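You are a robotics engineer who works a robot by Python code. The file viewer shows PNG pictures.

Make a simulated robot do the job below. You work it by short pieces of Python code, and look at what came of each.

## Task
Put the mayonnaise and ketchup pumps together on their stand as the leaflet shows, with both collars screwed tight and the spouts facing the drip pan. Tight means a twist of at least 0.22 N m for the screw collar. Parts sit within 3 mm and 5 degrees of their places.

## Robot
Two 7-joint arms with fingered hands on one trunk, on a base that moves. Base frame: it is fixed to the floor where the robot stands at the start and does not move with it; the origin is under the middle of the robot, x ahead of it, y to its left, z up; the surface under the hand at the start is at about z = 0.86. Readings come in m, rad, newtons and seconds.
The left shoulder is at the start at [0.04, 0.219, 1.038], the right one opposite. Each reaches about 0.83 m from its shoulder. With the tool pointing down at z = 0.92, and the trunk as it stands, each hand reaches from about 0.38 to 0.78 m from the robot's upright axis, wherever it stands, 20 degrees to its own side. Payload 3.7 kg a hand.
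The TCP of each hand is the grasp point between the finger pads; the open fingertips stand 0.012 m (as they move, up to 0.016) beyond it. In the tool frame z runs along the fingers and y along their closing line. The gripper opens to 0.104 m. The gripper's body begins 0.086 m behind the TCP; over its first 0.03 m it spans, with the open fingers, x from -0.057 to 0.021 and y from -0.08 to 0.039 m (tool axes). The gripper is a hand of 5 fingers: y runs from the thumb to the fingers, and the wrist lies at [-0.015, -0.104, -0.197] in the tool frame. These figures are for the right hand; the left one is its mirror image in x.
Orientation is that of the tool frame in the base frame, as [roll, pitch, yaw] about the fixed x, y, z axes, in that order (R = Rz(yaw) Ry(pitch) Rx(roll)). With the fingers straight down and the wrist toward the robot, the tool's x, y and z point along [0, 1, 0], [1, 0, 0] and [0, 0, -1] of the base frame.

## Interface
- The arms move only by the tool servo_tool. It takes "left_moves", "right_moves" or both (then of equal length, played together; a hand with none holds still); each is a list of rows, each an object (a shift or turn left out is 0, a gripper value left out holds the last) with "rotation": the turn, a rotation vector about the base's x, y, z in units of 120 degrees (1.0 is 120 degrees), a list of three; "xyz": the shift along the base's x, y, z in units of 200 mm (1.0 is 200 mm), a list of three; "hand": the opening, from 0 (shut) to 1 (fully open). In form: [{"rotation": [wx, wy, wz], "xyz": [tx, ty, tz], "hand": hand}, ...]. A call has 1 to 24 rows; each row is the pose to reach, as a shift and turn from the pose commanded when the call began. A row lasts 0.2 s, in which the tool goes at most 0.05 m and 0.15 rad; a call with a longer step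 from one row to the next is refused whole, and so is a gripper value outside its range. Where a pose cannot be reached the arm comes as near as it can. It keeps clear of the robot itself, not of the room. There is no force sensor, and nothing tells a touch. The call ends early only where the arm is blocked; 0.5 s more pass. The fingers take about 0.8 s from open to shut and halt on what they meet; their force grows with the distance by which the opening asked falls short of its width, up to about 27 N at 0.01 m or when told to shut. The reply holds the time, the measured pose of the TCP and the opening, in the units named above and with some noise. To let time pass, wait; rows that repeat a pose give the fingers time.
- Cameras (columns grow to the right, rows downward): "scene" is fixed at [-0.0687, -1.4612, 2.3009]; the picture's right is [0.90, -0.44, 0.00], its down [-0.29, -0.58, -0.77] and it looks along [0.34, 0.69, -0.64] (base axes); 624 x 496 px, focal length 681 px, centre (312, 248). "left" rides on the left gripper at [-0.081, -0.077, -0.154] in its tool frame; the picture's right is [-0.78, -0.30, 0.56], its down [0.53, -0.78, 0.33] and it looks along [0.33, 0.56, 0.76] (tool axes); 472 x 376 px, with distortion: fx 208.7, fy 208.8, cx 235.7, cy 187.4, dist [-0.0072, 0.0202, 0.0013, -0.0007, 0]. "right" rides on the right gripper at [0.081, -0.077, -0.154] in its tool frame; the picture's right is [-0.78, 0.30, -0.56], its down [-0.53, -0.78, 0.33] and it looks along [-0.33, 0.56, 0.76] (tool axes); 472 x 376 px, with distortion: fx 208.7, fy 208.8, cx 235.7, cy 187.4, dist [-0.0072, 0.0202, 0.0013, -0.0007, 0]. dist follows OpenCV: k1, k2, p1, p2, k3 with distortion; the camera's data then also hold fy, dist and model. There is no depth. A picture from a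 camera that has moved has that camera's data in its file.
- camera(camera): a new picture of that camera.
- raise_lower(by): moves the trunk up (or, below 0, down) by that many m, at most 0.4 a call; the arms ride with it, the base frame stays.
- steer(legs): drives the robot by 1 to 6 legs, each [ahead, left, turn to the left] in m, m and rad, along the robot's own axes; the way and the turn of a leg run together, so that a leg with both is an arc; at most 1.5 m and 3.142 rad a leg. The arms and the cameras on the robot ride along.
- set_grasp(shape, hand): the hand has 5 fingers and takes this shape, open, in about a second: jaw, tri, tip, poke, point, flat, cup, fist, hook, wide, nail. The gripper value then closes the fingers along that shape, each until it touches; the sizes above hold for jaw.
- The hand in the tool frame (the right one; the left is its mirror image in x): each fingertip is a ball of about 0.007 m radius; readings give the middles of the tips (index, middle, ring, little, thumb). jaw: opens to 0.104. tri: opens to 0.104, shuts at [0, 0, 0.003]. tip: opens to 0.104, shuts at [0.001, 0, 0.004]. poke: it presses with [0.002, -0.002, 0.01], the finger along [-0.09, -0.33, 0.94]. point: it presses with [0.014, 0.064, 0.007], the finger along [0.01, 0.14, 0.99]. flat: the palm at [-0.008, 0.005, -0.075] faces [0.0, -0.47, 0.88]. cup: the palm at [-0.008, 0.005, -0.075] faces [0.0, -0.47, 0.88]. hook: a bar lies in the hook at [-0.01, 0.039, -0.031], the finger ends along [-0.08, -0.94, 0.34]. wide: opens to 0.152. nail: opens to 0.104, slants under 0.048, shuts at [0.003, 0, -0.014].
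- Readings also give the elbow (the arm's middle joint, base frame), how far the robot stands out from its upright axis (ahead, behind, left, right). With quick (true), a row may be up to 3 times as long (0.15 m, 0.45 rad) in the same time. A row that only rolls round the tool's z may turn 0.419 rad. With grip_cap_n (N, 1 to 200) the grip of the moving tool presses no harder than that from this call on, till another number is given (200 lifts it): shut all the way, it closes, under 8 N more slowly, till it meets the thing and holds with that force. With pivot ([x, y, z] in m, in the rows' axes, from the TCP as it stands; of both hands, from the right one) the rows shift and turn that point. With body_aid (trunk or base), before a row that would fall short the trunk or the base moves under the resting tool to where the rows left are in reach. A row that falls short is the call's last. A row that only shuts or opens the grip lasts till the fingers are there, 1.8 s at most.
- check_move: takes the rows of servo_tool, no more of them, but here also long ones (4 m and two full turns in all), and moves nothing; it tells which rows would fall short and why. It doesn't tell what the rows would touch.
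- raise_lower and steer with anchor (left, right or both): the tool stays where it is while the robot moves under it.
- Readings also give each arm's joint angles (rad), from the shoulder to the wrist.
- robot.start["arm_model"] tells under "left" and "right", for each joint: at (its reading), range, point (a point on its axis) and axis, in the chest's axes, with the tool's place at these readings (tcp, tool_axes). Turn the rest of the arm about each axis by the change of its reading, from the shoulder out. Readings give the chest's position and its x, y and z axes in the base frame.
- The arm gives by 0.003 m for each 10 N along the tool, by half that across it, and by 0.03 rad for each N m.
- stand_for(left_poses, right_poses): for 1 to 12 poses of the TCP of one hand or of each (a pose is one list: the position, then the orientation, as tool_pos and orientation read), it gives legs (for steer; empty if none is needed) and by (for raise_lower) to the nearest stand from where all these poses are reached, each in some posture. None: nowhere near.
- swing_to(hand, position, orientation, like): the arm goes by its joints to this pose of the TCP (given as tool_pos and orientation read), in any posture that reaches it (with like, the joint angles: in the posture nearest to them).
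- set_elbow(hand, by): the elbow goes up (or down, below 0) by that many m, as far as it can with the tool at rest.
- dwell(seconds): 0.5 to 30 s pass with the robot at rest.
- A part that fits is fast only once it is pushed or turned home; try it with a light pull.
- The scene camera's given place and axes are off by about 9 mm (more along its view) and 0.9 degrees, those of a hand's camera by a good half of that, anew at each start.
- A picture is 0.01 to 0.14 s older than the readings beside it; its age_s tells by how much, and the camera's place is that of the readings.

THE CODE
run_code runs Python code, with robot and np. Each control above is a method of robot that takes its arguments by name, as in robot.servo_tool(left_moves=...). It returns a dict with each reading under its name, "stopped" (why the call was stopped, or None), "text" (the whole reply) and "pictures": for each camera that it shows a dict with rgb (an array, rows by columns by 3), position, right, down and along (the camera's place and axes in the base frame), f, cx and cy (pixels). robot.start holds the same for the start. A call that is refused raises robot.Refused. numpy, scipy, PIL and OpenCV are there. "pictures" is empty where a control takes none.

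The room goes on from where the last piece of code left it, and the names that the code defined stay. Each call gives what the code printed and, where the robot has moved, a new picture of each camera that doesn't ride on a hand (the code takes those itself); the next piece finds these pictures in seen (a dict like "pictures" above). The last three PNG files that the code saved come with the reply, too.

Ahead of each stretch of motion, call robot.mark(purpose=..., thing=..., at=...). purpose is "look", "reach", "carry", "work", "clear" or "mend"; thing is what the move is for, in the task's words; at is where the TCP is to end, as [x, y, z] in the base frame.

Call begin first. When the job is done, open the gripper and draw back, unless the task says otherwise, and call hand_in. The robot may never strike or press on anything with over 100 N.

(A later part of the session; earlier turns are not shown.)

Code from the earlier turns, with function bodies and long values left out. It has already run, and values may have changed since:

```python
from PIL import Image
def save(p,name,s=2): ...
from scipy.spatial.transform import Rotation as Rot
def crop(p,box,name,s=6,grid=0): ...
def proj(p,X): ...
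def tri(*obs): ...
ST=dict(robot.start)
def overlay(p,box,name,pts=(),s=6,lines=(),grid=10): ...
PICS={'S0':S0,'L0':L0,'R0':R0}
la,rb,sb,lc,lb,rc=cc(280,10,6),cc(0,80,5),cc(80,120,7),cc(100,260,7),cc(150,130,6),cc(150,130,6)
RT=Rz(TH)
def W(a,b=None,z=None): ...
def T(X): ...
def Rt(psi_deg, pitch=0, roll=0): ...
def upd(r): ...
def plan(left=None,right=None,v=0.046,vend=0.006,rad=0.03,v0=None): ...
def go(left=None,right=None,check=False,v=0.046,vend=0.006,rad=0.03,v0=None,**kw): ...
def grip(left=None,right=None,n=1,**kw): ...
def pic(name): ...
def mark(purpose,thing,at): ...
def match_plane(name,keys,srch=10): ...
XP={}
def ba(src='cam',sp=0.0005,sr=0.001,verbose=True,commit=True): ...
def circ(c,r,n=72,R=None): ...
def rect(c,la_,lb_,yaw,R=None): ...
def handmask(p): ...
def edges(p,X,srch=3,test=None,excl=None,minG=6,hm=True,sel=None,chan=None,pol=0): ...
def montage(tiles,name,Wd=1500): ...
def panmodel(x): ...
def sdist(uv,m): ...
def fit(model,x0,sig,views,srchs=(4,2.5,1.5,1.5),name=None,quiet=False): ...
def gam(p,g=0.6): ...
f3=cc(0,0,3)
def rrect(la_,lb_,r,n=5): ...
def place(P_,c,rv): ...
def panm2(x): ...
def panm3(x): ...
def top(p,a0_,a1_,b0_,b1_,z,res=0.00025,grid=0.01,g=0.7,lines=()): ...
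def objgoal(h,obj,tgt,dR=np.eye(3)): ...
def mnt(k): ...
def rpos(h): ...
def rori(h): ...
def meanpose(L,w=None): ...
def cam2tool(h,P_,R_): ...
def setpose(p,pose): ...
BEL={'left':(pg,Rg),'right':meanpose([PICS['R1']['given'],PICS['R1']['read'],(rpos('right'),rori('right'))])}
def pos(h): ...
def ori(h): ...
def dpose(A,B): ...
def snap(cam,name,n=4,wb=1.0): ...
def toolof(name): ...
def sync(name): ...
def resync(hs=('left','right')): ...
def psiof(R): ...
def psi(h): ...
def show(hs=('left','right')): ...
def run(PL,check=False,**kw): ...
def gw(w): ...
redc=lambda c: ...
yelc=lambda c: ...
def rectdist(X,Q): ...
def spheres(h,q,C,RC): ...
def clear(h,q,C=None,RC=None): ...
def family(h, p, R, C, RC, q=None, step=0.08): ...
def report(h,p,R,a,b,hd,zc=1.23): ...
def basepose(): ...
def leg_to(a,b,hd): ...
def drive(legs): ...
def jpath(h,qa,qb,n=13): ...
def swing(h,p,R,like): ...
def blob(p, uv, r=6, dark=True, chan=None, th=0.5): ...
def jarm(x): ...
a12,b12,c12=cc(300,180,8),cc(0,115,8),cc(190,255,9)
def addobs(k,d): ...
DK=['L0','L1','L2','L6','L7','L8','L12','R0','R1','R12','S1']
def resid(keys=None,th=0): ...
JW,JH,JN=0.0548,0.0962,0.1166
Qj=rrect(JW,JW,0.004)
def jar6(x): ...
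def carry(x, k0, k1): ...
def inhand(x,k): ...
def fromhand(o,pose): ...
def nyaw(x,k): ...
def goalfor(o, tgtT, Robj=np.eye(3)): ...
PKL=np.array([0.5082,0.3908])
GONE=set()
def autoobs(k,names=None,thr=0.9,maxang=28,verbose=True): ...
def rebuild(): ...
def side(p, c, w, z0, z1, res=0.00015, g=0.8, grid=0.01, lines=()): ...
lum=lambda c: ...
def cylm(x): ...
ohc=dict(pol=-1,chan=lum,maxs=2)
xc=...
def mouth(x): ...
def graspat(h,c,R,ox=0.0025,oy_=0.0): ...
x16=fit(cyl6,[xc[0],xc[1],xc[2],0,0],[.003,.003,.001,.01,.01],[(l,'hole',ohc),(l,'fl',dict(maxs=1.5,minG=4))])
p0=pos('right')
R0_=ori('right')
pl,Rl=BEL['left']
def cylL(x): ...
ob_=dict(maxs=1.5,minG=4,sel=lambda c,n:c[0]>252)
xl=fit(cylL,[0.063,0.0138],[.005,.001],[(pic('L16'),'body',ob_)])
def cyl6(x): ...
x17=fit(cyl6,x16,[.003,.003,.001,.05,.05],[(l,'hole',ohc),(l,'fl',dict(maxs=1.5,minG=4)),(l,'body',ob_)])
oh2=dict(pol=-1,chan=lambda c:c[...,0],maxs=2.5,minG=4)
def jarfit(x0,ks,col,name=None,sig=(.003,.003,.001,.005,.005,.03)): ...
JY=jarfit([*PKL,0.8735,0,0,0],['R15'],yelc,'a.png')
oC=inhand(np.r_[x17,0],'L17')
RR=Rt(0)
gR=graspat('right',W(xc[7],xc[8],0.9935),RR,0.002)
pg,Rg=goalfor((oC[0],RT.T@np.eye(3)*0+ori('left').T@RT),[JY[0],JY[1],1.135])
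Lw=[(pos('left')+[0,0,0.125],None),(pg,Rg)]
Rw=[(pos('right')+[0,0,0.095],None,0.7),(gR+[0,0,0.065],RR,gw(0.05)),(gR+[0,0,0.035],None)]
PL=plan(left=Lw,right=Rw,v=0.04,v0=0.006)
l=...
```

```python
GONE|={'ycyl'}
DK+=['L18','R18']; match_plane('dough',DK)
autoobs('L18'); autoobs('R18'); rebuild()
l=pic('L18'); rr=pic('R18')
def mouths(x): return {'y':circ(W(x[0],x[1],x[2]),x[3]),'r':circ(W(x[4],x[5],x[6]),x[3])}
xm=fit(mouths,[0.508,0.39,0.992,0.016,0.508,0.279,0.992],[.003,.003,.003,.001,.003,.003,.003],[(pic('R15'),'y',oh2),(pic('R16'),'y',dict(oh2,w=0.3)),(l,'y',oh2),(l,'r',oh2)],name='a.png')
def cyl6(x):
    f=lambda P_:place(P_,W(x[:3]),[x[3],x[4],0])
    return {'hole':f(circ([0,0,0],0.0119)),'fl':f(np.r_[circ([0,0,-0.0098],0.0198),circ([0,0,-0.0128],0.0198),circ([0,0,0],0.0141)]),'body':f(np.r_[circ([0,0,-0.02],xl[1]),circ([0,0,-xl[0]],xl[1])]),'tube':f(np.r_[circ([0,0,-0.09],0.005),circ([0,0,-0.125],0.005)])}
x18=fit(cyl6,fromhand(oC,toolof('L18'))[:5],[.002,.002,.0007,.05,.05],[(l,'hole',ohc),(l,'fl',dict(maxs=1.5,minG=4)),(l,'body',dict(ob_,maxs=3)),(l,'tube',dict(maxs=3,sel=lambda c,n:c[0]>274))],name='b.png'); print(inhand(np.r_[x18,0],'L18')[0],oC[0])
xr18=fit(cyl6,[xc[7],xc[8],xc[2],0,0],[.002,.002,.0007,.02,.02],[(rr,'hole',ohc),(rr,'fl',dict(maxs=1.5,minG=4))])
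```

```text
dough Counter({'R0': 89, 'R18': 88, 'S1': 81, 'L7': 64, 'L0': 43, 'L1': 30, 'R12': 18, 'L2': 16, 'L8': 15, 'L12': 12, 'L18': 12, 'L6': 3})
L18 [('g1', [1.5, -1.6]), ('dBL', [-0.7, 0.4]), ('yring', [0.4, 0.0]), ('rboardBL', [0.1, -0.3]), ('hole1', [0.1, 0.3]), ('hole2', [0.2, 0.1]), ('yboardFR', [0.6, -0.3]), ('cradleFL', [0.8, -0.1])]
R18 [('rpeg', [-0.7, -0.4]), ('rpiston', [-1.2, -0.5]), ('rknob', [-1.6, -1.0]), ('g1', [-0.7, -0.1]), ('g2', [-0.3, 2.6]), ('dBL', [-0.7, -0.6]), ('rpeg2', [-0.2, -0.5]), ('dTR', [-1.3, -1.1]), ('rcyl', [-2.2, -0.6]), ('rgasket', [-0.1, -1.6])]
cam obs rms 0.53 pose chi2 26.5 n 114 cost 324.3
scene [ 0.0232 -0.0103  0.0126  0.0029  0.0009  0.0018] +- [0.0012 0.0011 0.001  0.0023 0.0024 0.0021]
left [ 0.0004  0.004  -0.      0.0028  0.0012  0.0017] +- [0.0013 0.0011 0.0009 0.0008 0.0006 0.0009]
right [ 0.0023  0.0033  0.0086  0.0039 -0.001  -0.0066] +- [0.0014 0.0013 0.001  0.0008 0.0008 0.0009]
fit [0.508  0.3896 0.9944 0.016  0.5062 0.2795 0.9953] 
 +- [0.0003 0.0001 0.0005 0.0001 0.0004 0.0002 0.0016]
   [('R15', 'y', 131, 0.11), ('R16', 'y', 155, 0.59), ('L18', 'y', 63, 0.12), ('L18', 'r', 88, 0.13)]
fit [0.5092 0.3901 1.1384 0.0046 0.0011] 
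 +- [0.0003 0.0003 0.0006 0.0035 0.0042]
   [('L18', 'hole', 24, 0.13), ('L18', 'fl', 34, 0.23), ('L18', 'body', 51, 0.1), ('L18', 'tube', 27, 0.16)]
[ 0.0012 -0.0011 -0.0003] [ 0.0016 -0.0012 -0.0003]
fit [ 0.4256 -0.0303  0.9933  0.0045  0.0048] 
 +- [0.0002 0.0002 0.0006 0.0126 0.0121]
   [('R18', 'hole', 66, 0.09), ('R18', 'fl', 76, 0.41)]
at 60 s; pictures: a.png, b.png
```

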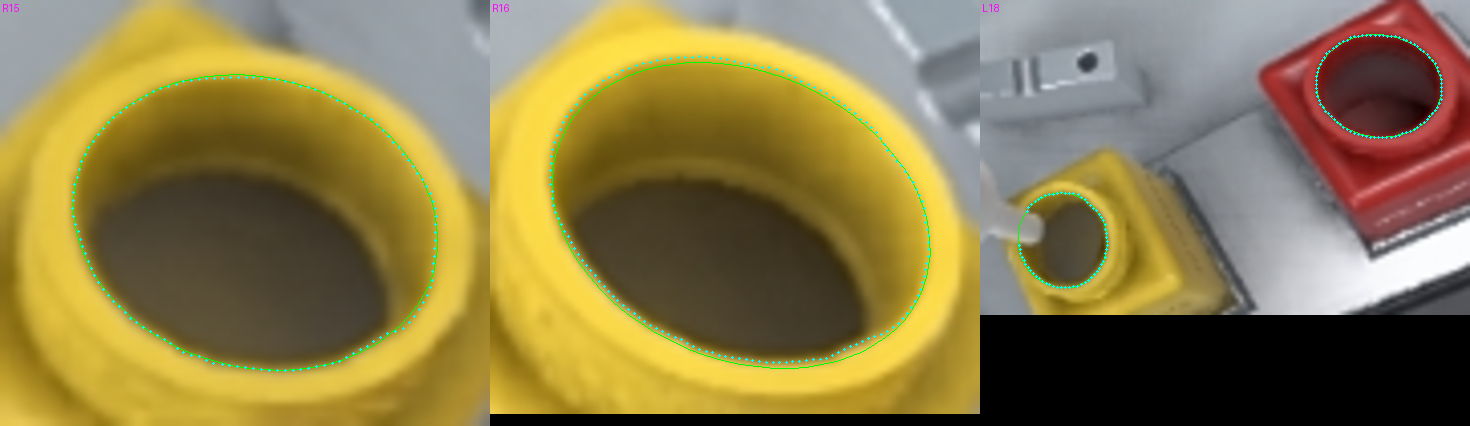

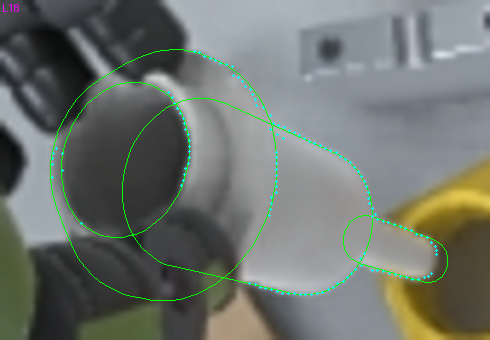

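```python
sync('L18'); sync('R18'); oC=inhand(np.r_[x18,0],'L18')
def upright(o,h): 
    # in-hand pose of a round thing with its yaw chosen so that the hand keeps its heading
    R=ori(h); Ro=R@o[1]; w=np.cross(Ro[:,2],[0,0,1.]); return o[0],(Rot.from_rotvec(w).as_matrix()@R).T@RT
pg,Rg=goalfor(upright(oC,'left'),[xm[0],xm[1],1.0050]); print(T(pg),psiof(Rg))
gR=graspat('right',W(xr18[0],xr18[1],0.9935),RR,0.0022)
mark('carry','pump cylinder',pg)
go(left=[(pg+[0,0,0.09],Rg),(pg,None)],right=[(gR+[0,0,0.02],RR,gw(0.047)),(gR,None)],v=0.02,vend=0.003,rad=0.01,v0=0.008); show(); print(ST['left_fingertips'])
l=snap('left','L19',wb=0.3); rr=snap('right','R19')
x19=fit(cyl6,fromhand(oC,toolof('L19'))[:5],[.002,.002,.001,.02,.02],[(l,'hole',ohc),(l,'fl',dict(maxs=1.5,minG=4))]); print(inhand(np.r_[x19,0],'L19')[0])
xr19=fit(cyl6,xr18,[.002,.002,.001,.02,.02],[(rr,'hole',ohc),(rr,'fl',dict(maxs=1.5,minG=4))]); print(inhand(np.r_[xr19,0],'R19')[0])
montage([Image.fromarray(PICS[k]['rgb']).crop(b).resize((740,700),Image.BICUBIC) for k,b in(('L19',(170,160,318,300)),('R19',(154,160,302,300)))],'a.png')
```

```text
[0.5091 0.3884 1.0047] 0.02305307631489736
left T [0.5114 0.3894 1.007 ] psi 0.16 tilt [ 0.49 -0.4 ] read-cmd [2.3 1.  2.3] [-1. -9.  2.] w 0.0206 elb [0.311 0.667 1.307] q [ 1.86  0.3  -2.01  1.7   1.1  -1.1   1.61]
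right T [ 0.4262 -0.0271  0.9926] psi -0.07 tilt [-0.09 -0.17] read-cmd [ 0.6  1.  -0.9] [-3.  2. -1.] w 0.0463 elb [ 0.057 -0.161  1.227] q [ 1.62  1.5  -1.74  2.   -2.    0.91 -2.49]
t 62.6 base [-0.027   0.3709] hd 0.0 chest z 1.226
[[-0.0063, 0.0157, 0.0041], [0.0104, 0.0168, 0.0047], [0.0263, 0.0116, 0.0001], [0.0415, 0.0139, -0.0124], [0.0003, -0.0191, 0.0032]]
L19 cam-cmd [2.3 0.  1.8] [ -2. -10.   1.] read-cmd [2.3 1.  2.3] [-1. -9.  2.]
R19 cam-cmd [ 0.3  0.5 -0.7] [-1.  2. -3.] read-cmd [ 0.6  1.  -0.9] [-3.  2. -1.]
fit [ 0.509   0.3906  1.0074 -0.0104 -0.0054] 
 +- [0.0004 0.0004 0.0008 0.0138 0.0171]
   [('L19', 'hole', 23, 0.16), ('L19', 'fl', 46, 0.34)]
[ 0.0017 -0.0021 -0.001 ]
fit [ 0.4259 -0.0312  0.9946  0.0049  0.0044] 
 +- [0.0003 0.0003 0.0007 0.0099 0.0101]
   [('R19', 'hole', 56, 0.11), ('R19', 'fl', 82, 0.16)]
[-0.0036 -0.     -0.0017]
at 63 s; pictures: scene, a.png
```

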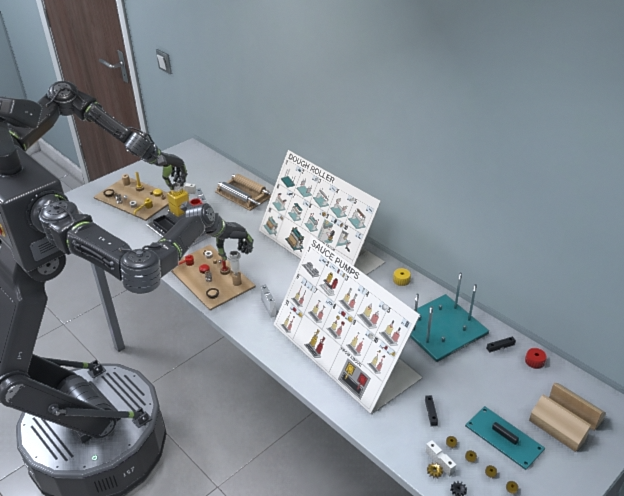

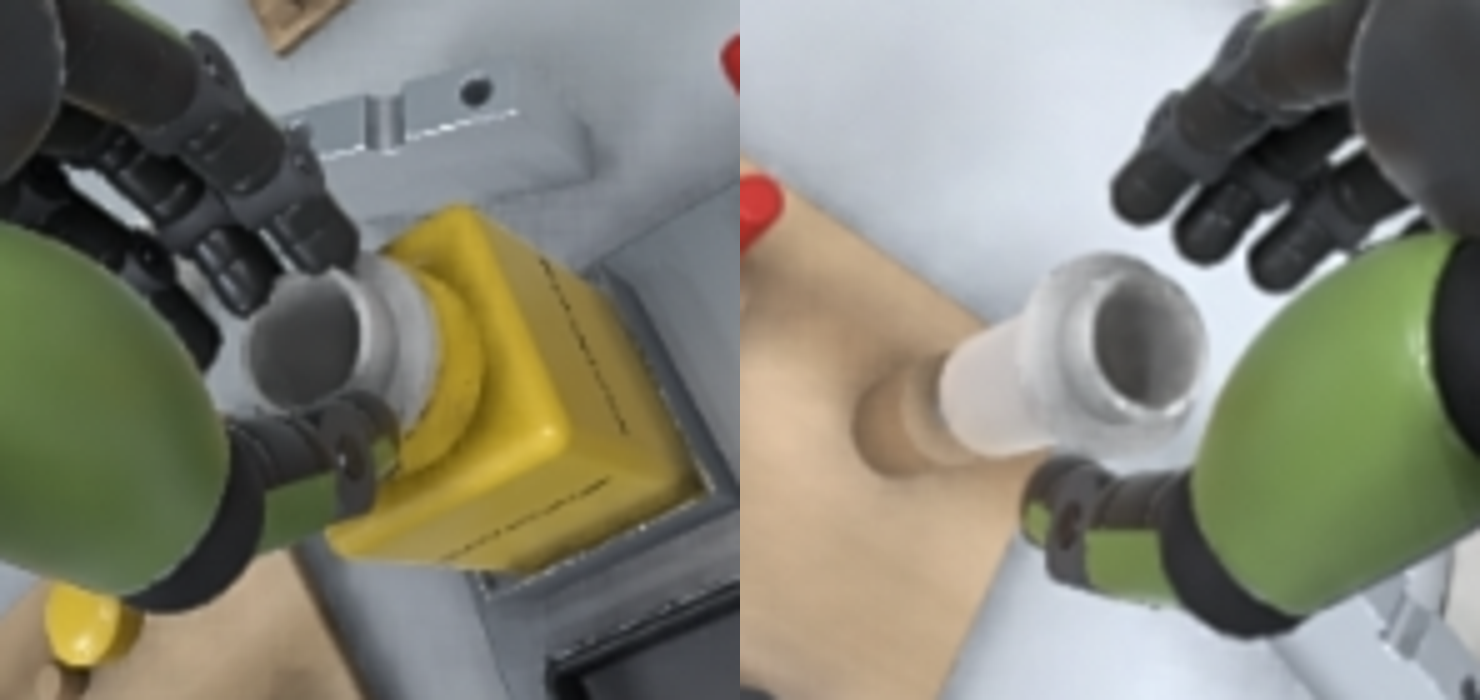

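```python
mark('reach','pump cylinder (left hand: lets its cylinder go)',pos('right'))
def adjust_grip(left=None,right=None,**kw):
    # each: (shift, first opening, last opening): a small shift with the first opening, then a pure grip row
    PL={h:[(pos(h)+a[0],ori(h),a[1]),(pos(h)+a[0],ori(h),a[2])] for h,a in(('left',left),('right',right)) if a}
    return run(PL,**kw)
adjust_grip(left=(np.array([0,0,0.0015]),0.0,gw(0.042)),right=(W(0,-0.0012,0.001),gw(0.047),0.0),grip_cap_n=8); show(); print(ST['right_fingertips'])
l=snap('left','L20'); rr=snap('right','R20')
obR=dict(maxs=2,minG=4,sel=lambda c,n:c[0]<219)
xr20=fit(cyl6,xr19,[.002,.002,.001,.04,.04],[(rr,'hole',ohc),(rr,'fl',dict(maxs=1.5,minG=4)),(rr,'body',obR)]); print(inhand(np.r_[xr20,0],'R20')[0])
montage([Image.fromarray(PICS[k]['rgb']).crop(b).resize((740,700),Image.BICUBIC) for k,b in(('L20',(170,160,318,300)),('R20',(154,160,302,300)))],'a.png')
montage([side(pic(k),XP[n],0.03,0.86,0.895,0.0001,grid=0.005) for k,n in(('L0','yball'),('L6','yball'),('L4','yball'),('L18','yball'),('L15','yball'),('L0','rball'),('L1','rball'),('L6','rball'),('R18','rball'),('R0','rball'))],'b.png')
```

```text
left T [0.5089 0.39   1.0034] psi 0.05 tilt [ 0.09 -0.17] read-cmd [-0.3  1.6 -2.8] [ 3. -2.  0.] w 0.0427 elb [0.314 0.669 1.307] q [ 1.86  0.3  -2.01  1.71  1.1  -1.11  1.61]
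right T [ 0.4252 -0.027   0.9932] psi -0.07 tilt [-0.02 -0.17] read-cmd [-0.5  2.3 -1.3] [-3.  0. -1.] w 0.0237 elb [ 0.052 -0.158  1.226] q [ 1.62  1.51 -1.74  2.   -2.    0.91 -2.49]
t 64.2 base [-0.027   0.3709] hd 0.0 chest z 1.2267
[[0.0063, 0.0146, 0.0036], [-0.0111, 0.0177, 0.0041], [-0.0283, 0.0102, 0.0], [-0.0423, 0.013, -0.0117], [0.0003, -0.0226, 0.0021]]
L20 cam-cmd [ 1.4  1.  -1.9] [-0. -2.  0.] read-cmd [-0.3  1.6 -2.8] [ 3. -2.  0.]
R20 cam-cmd [-0.6  1.9 -0.3] [-3.  1. -2.] read-cmd [-0.5  2.3 -1.3] [-3.  0. -1.]
fit [ 0.424  -0.0315  0.9948  0.0237  0.0097] 
 +- [0.0004 0.0004 0.0007 0.0044 0.0066]
   [('R20', 'hole', 25, 0.44), ('R20', 'fl', 39, 0.49), ('R20', 'body', 53, 0.07)]
[-0.0036 -0.0013 -0.0008]
at 64 s; pictures: scene, a.png, b.png
```

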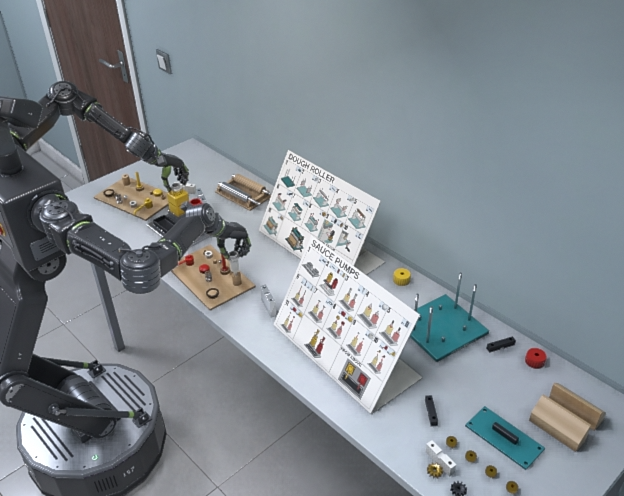

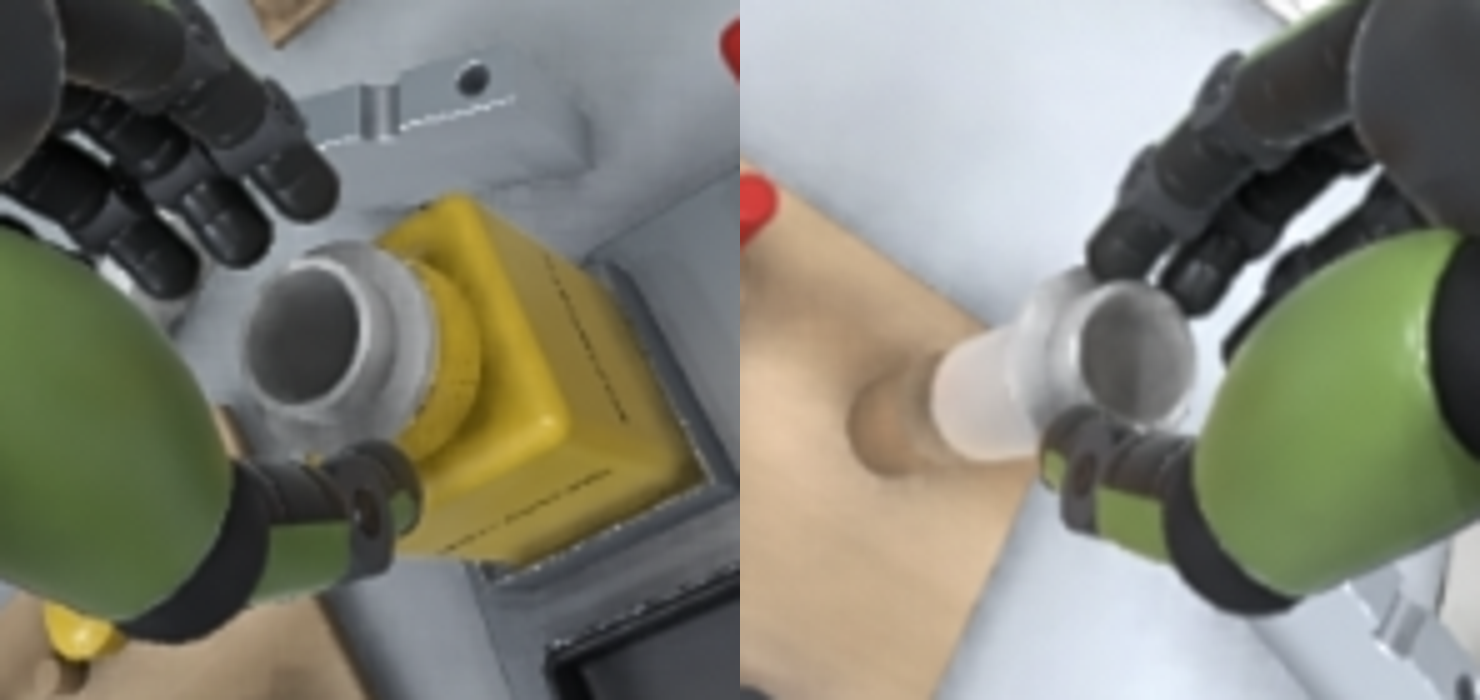

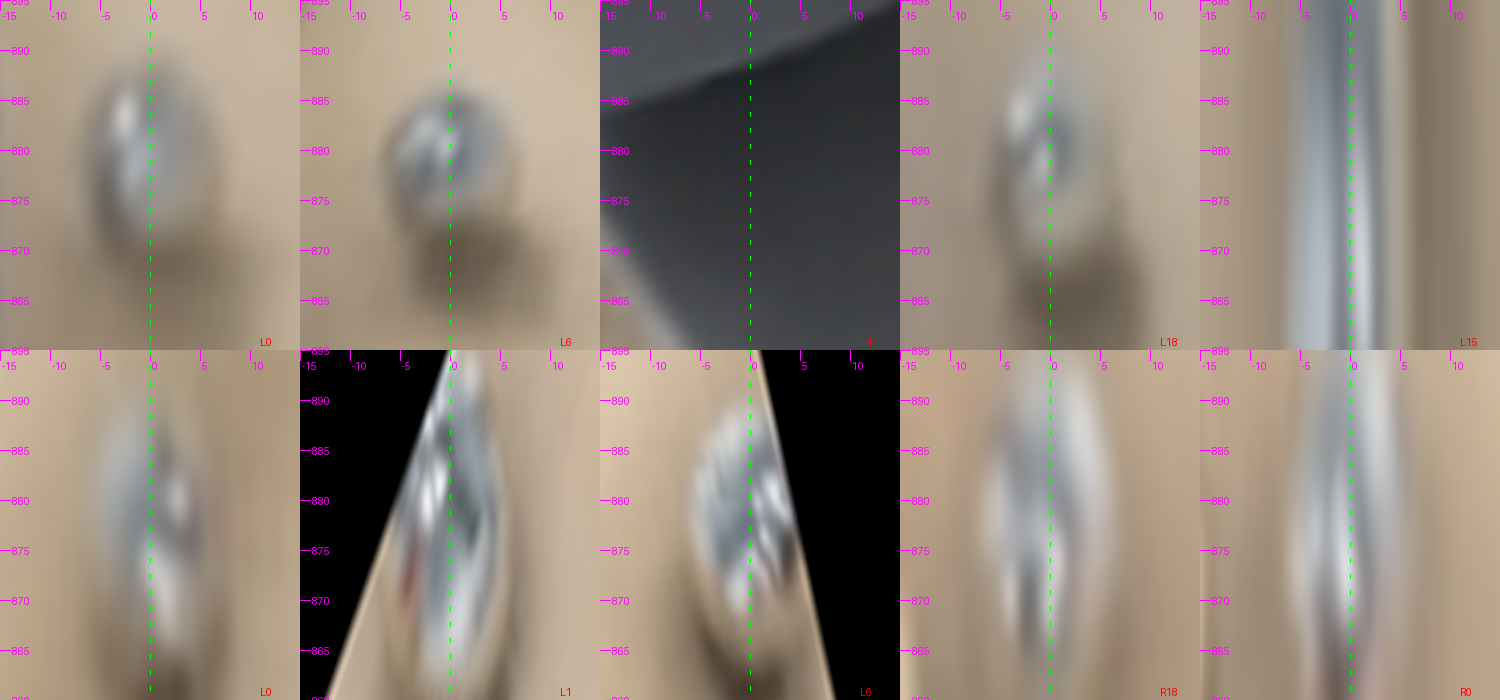

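```python
def ringfit(x0,ks,opt=dict(maxs=2),name=None,sig=(.004,.004,.01,.002)):
    return fit(lambda x:{'c':circ(W(x[:3]),x[3])},x0,sig,[(pic(k),'c',opt) for k in ks],name=name)
print('yspring',T(tri((pic('L15'),*f3(1213,864)),(pic('L12'),*c12(778,795)),(pic('L18'),*f3(670,1102)))[0]))
print('rspring',T(tri((pic('R18'),*f3(313,784)),(pic('R0'),*rb(383,1009)),(pic('R12'),*f3(473,987)))[0]))
montage([side(pic(k),W(*c,0),0.04,0.86,0.94,0.00012,grid=0.005) for k,c in(('L6',(0.397,0.639)),('L0',(0.397,0.639)),('L4',(0.397,0.639)),('L18',(0.397,0.639)))],'c.png')
oC=inhand(np.r_[xr20,0],'R20'); sync('R20'); sync('L20')
pg,Rg=goalfor(upright(oC,'right'),[xm[4],xm[5],1.135]); print(psiof(Rg),Rg[:,2])
RL=Rt(-90); gL=graspat('left',XP['yball']*[1,1,0]+[0,0,0.8825],RL,0.002)
Lw=[(pos('left')+[0,0,0.065],None),(gL+[0,0,0.125],RL,gw(0.032)),(gL+[0,0,0.05],None)]
Rw=[(pos('right')+[0,0,0.07],None),(pos('right')+[0,0,0.135],Rg),(pg,Rg)]
PL=plan(left=Lw,right=Rw,v=0.04,v0=0.006)
for a,b in zip(PL['left'],PL['right']): print(T(a[0]),round(psiof(a[1])),T(b[0]))
run(PL,check=True)
```

```text
yspring [0.3992 0.6243 0.9009]
rspring [0.3701 0.0432 0.9064]
-0.04850970347324943 [ 0.0165 -0.0216 -0.9996]
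[0.5095 0.3893 1.0178] 0 [ 0.4253 -0.0279  1.0023]
[0.5095 0.3895 1.0456] 0 [ 0.4253 -0.0279  1.0187]
[0.5048 0.403  1.0661] -5 [ 0.4253 -0.0279  1.0431]
[0.4988 0.4208 1.0616] -12 [ 0.4253 -0.0279  1.0714]
[0.4927 0.4386 1.057 ] -18 [ 0.4253 -0.0279  1.0998]
[0.4866 0.4565 1.0525] -25 [ 0.4282 -0.0169  1.1245]
[0.4806 0.4743 1.0479] -31 [0.4352 0.0097 1.1296]
[0.4745 0.4921 1.0434] -38 [0.4424 0.0371 1.13  ]
[0.4685 0.5099 1.0388] -45 [0.4497 0.0646 1.1305]
[0.4624 0.5277 1.0343] -51 [0.4569 0.092  1.1309]
[0.4563 0.5455 1.0298] -58 [0.4642 0.1194 1.1314]
[0.4503 0.5633 1.0252] -64 [0.4714 0.1469 1.1319]
[0.4442 0.5811 1.0207] -71 [0.4787 0.1743 1.1323]
[0.4381 0.5989 1.0161] -78 [0.4859 0.2017 1.1328]
[0.4321 0.6167 1.0116] -84 [0.4928 0.2276 1.1332]
[0.427  0.6316 0.9911] -90 [0.4984 0.2488 1.1336]
[0.4266 0.6326 0.9624] -90 [0.5027 0.2651 1.1338]
[0.4266 0.6326 0.9429] -90 [0.5057 0.2765 1.134 ]
[0.4266 0.6326 0.9325] -90 [0.5074 0.2831 1.1341]
19 rows: in reach
at 64 s; pictures: scene, c.png
```

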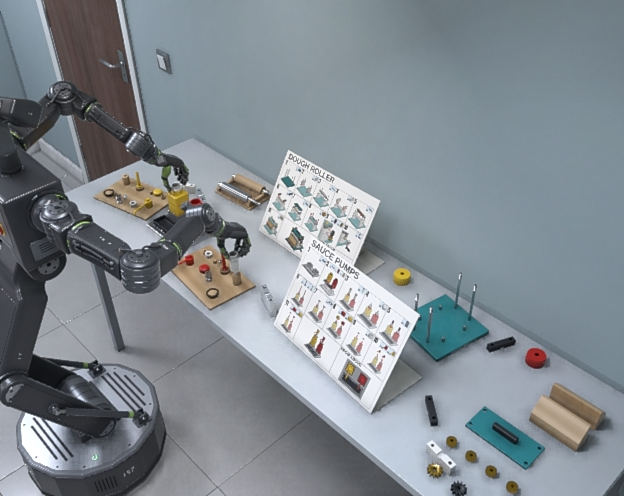

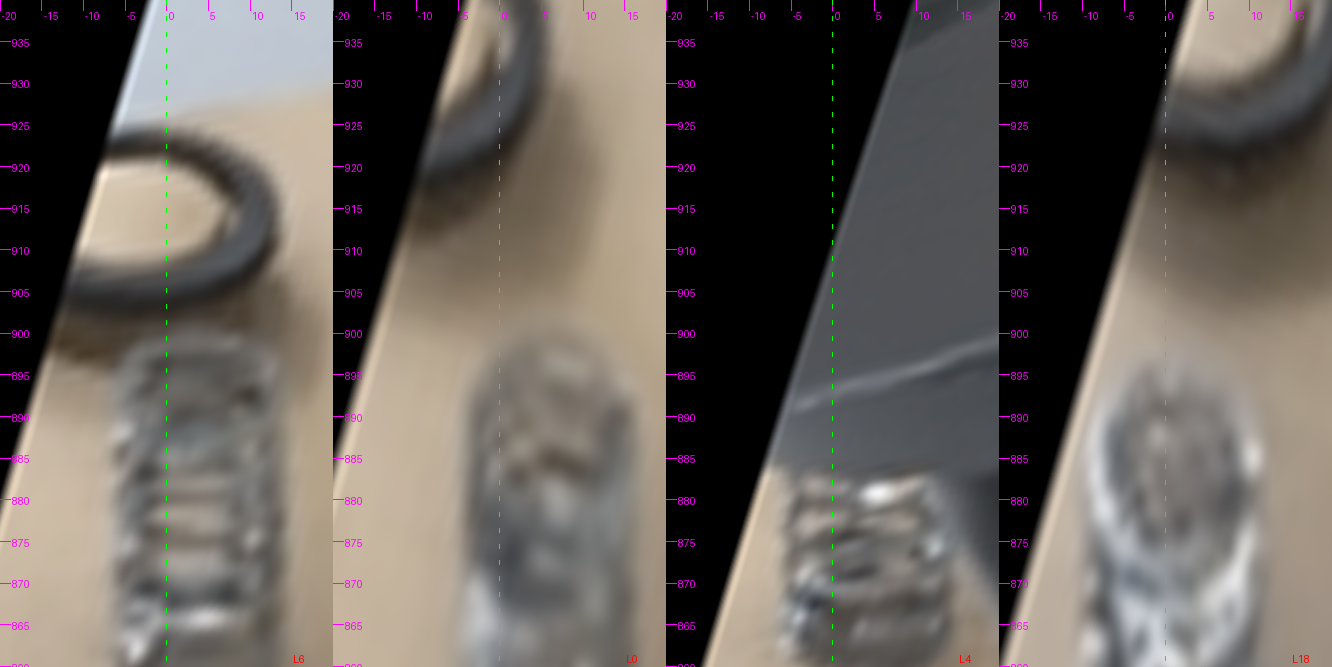

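```python
RL=Rt(-75); gL=graspat('left',XP['yball']*[1,1,0]+[0,0,0.8825],RL,0.002)
Lw=[(pos('left')+[0,0,0.065],None),(gL+[0,0,0.11],RL,gw(0.032)),(gL+[0,0,0.04],None)]
PL=plan(left=Lw,right=Rw,v=0.044,v0=0.008)
mark('carry','pump cylinder (left hand: reaches the valve ball)',pg-[0,0,0.128]); run(PL); show(); print(ST['right_fingertips'])
GONE|={'rcyl'}
l=snap('left','L21'); rr=snap('right','R21'); save(l,'b.png',3); save(rr,'c.png',3)
autoobs('L21'); autoobs('R21')
```

```text
left T [0.4261 0.6319 0.9224] psi -74.84 tilt [-0.02  0.09] read-cmd [-0.6 -0.1 -0.1] [2. 0. 3.] w 0.0337 elb [0.169 0.869 1.224] q [ 1.58  1.11 -1.93  1.68  2.12 -0.8  -1.06]
right T [0.5082 0.2846 1.1316] psi -0.17 tilt [ 0.66 -1.43] read-cmd [ 0.8  1.5 -2.5] [ 1. -2. -2.] w 0.0185 elb [0.283 0.003 1.305] q [ 1.84  0.55 -1.59  1.78 -1.95  1.44 -1.9 ]
t 68.4 base [-0.027   0.3709] hd 0.0 chest z 1.2287
[[0.0064, 0.0136, 0.0046], [-0.0107, 0.0152, 0.0044], [-0.0279, 0.0079, -0.0001], [-0.0419, 0.0097, -0.0124], [-0.0001, -0.0203, 0.0035]]
L21 cam-cmd [ 0.5 -0.9  0.8] [0. 0. 2.] read-cmd [-0.6 -0.1 -0.1] [2. 0. 3.]
R21 cam-cmd [ 1.3  1.4 -0.4] [ 1. -3. -3.] read-cmd [ 0.8  1.5 -2.5] [ 1. -2. -2.]
L21 []
R21 [('rring', [-0.1, 0.2]), ('rboardBL', [0.0, 0.3]), ('rpeg2', [0.0, 0.2]), ('hole1', [0.0, 0.0]), ('hole2', [0.1, -0.0]), ('whole1', [0.0, -0.2]), ('whole2', [0.0, -0.2]), ('yboardBR', [-0.3, -0.1]), ('cradleFL', [0.6, 0.9])]
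at 68 s; pictures: scene, b.png, c.png
```

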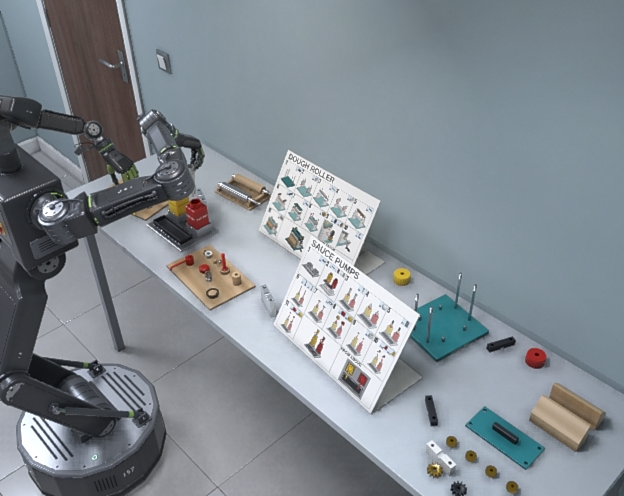

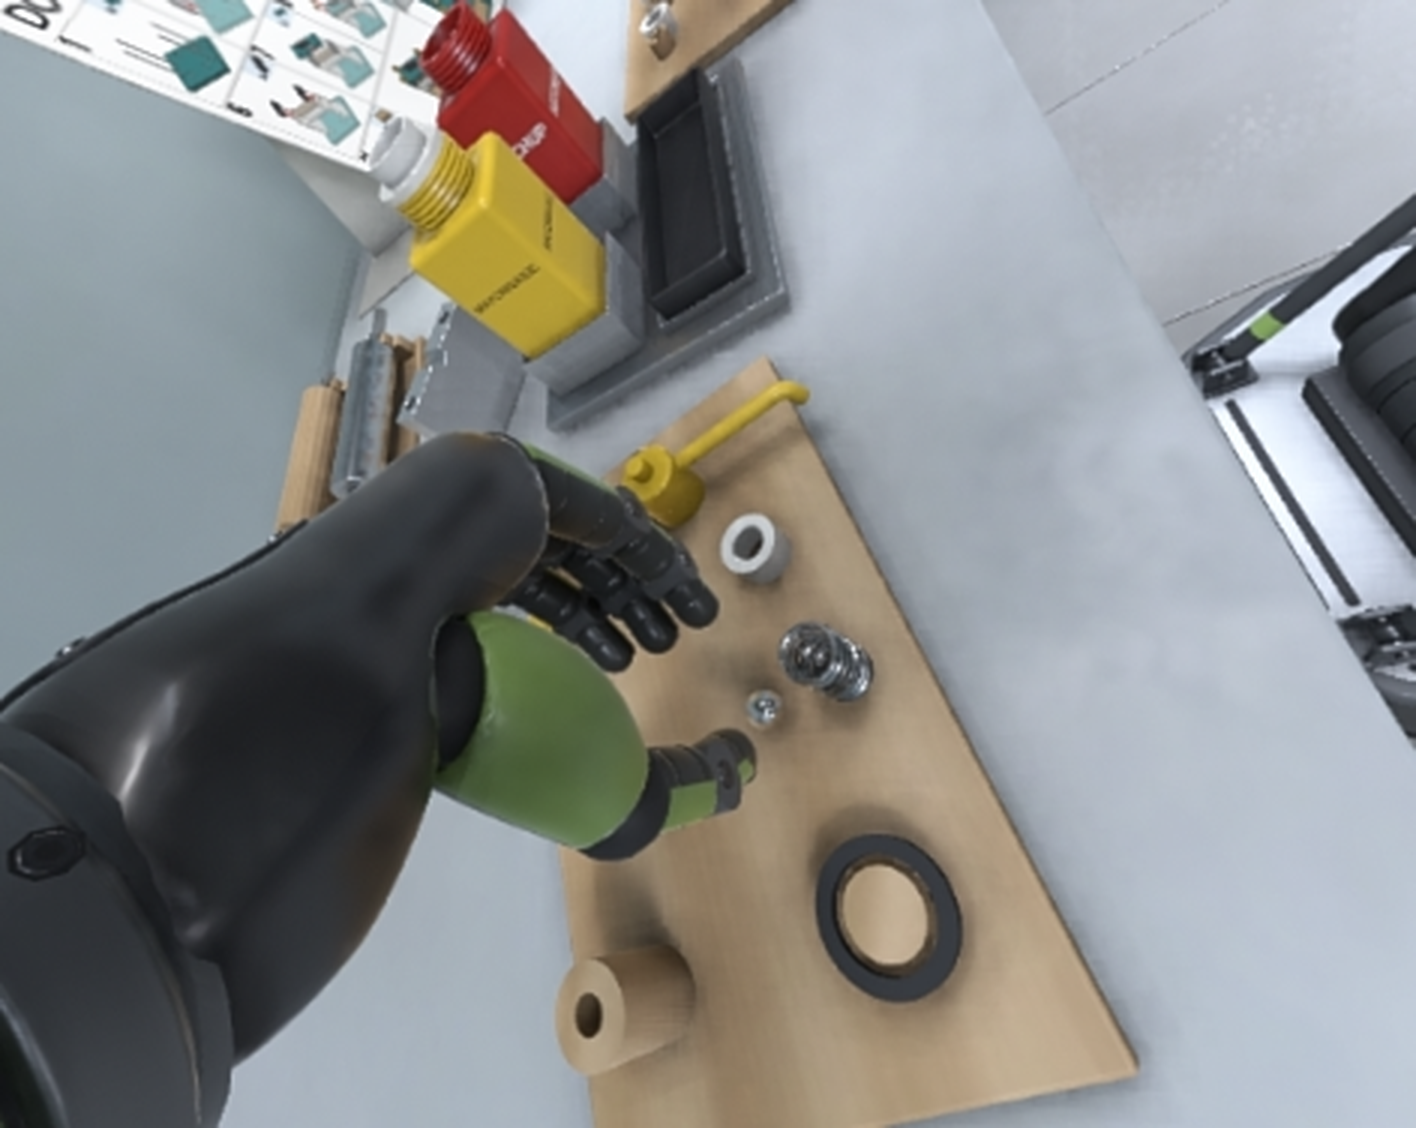

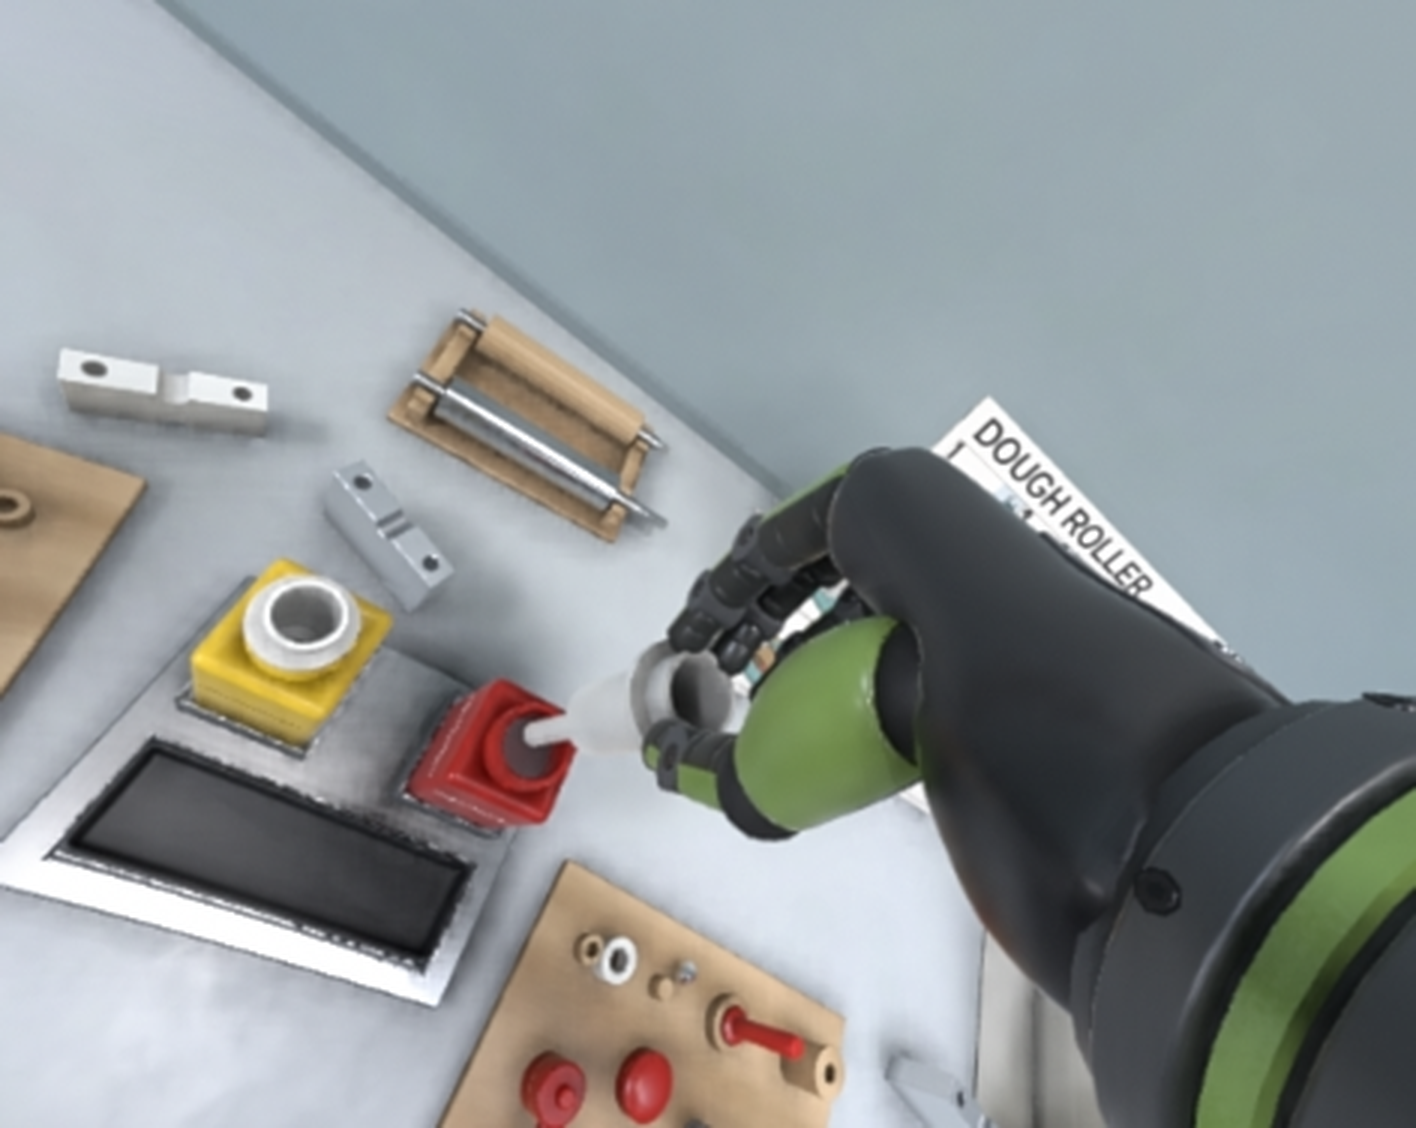

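```python
overlay(gam(pic('L21'),0.8),(180,100,400,376),'a.png',[XP[n] for n in['yring','ygasket','yboardFL','yboardFR','yspout','yball','standFL','standBL']],5)
overlay(gam(pic('L21'),0.8),(100,0,280,160),'b.png',[XP[n] for n in['hole1','hole2','standFL','standBL','standFR','rboardBL','dBL']]+[W(xm[0],xm[1],xm[2]),W(xm[4],xm[5],xm[6])],8)
```

```text
at 68 s; pictures: a.png, b.png
```

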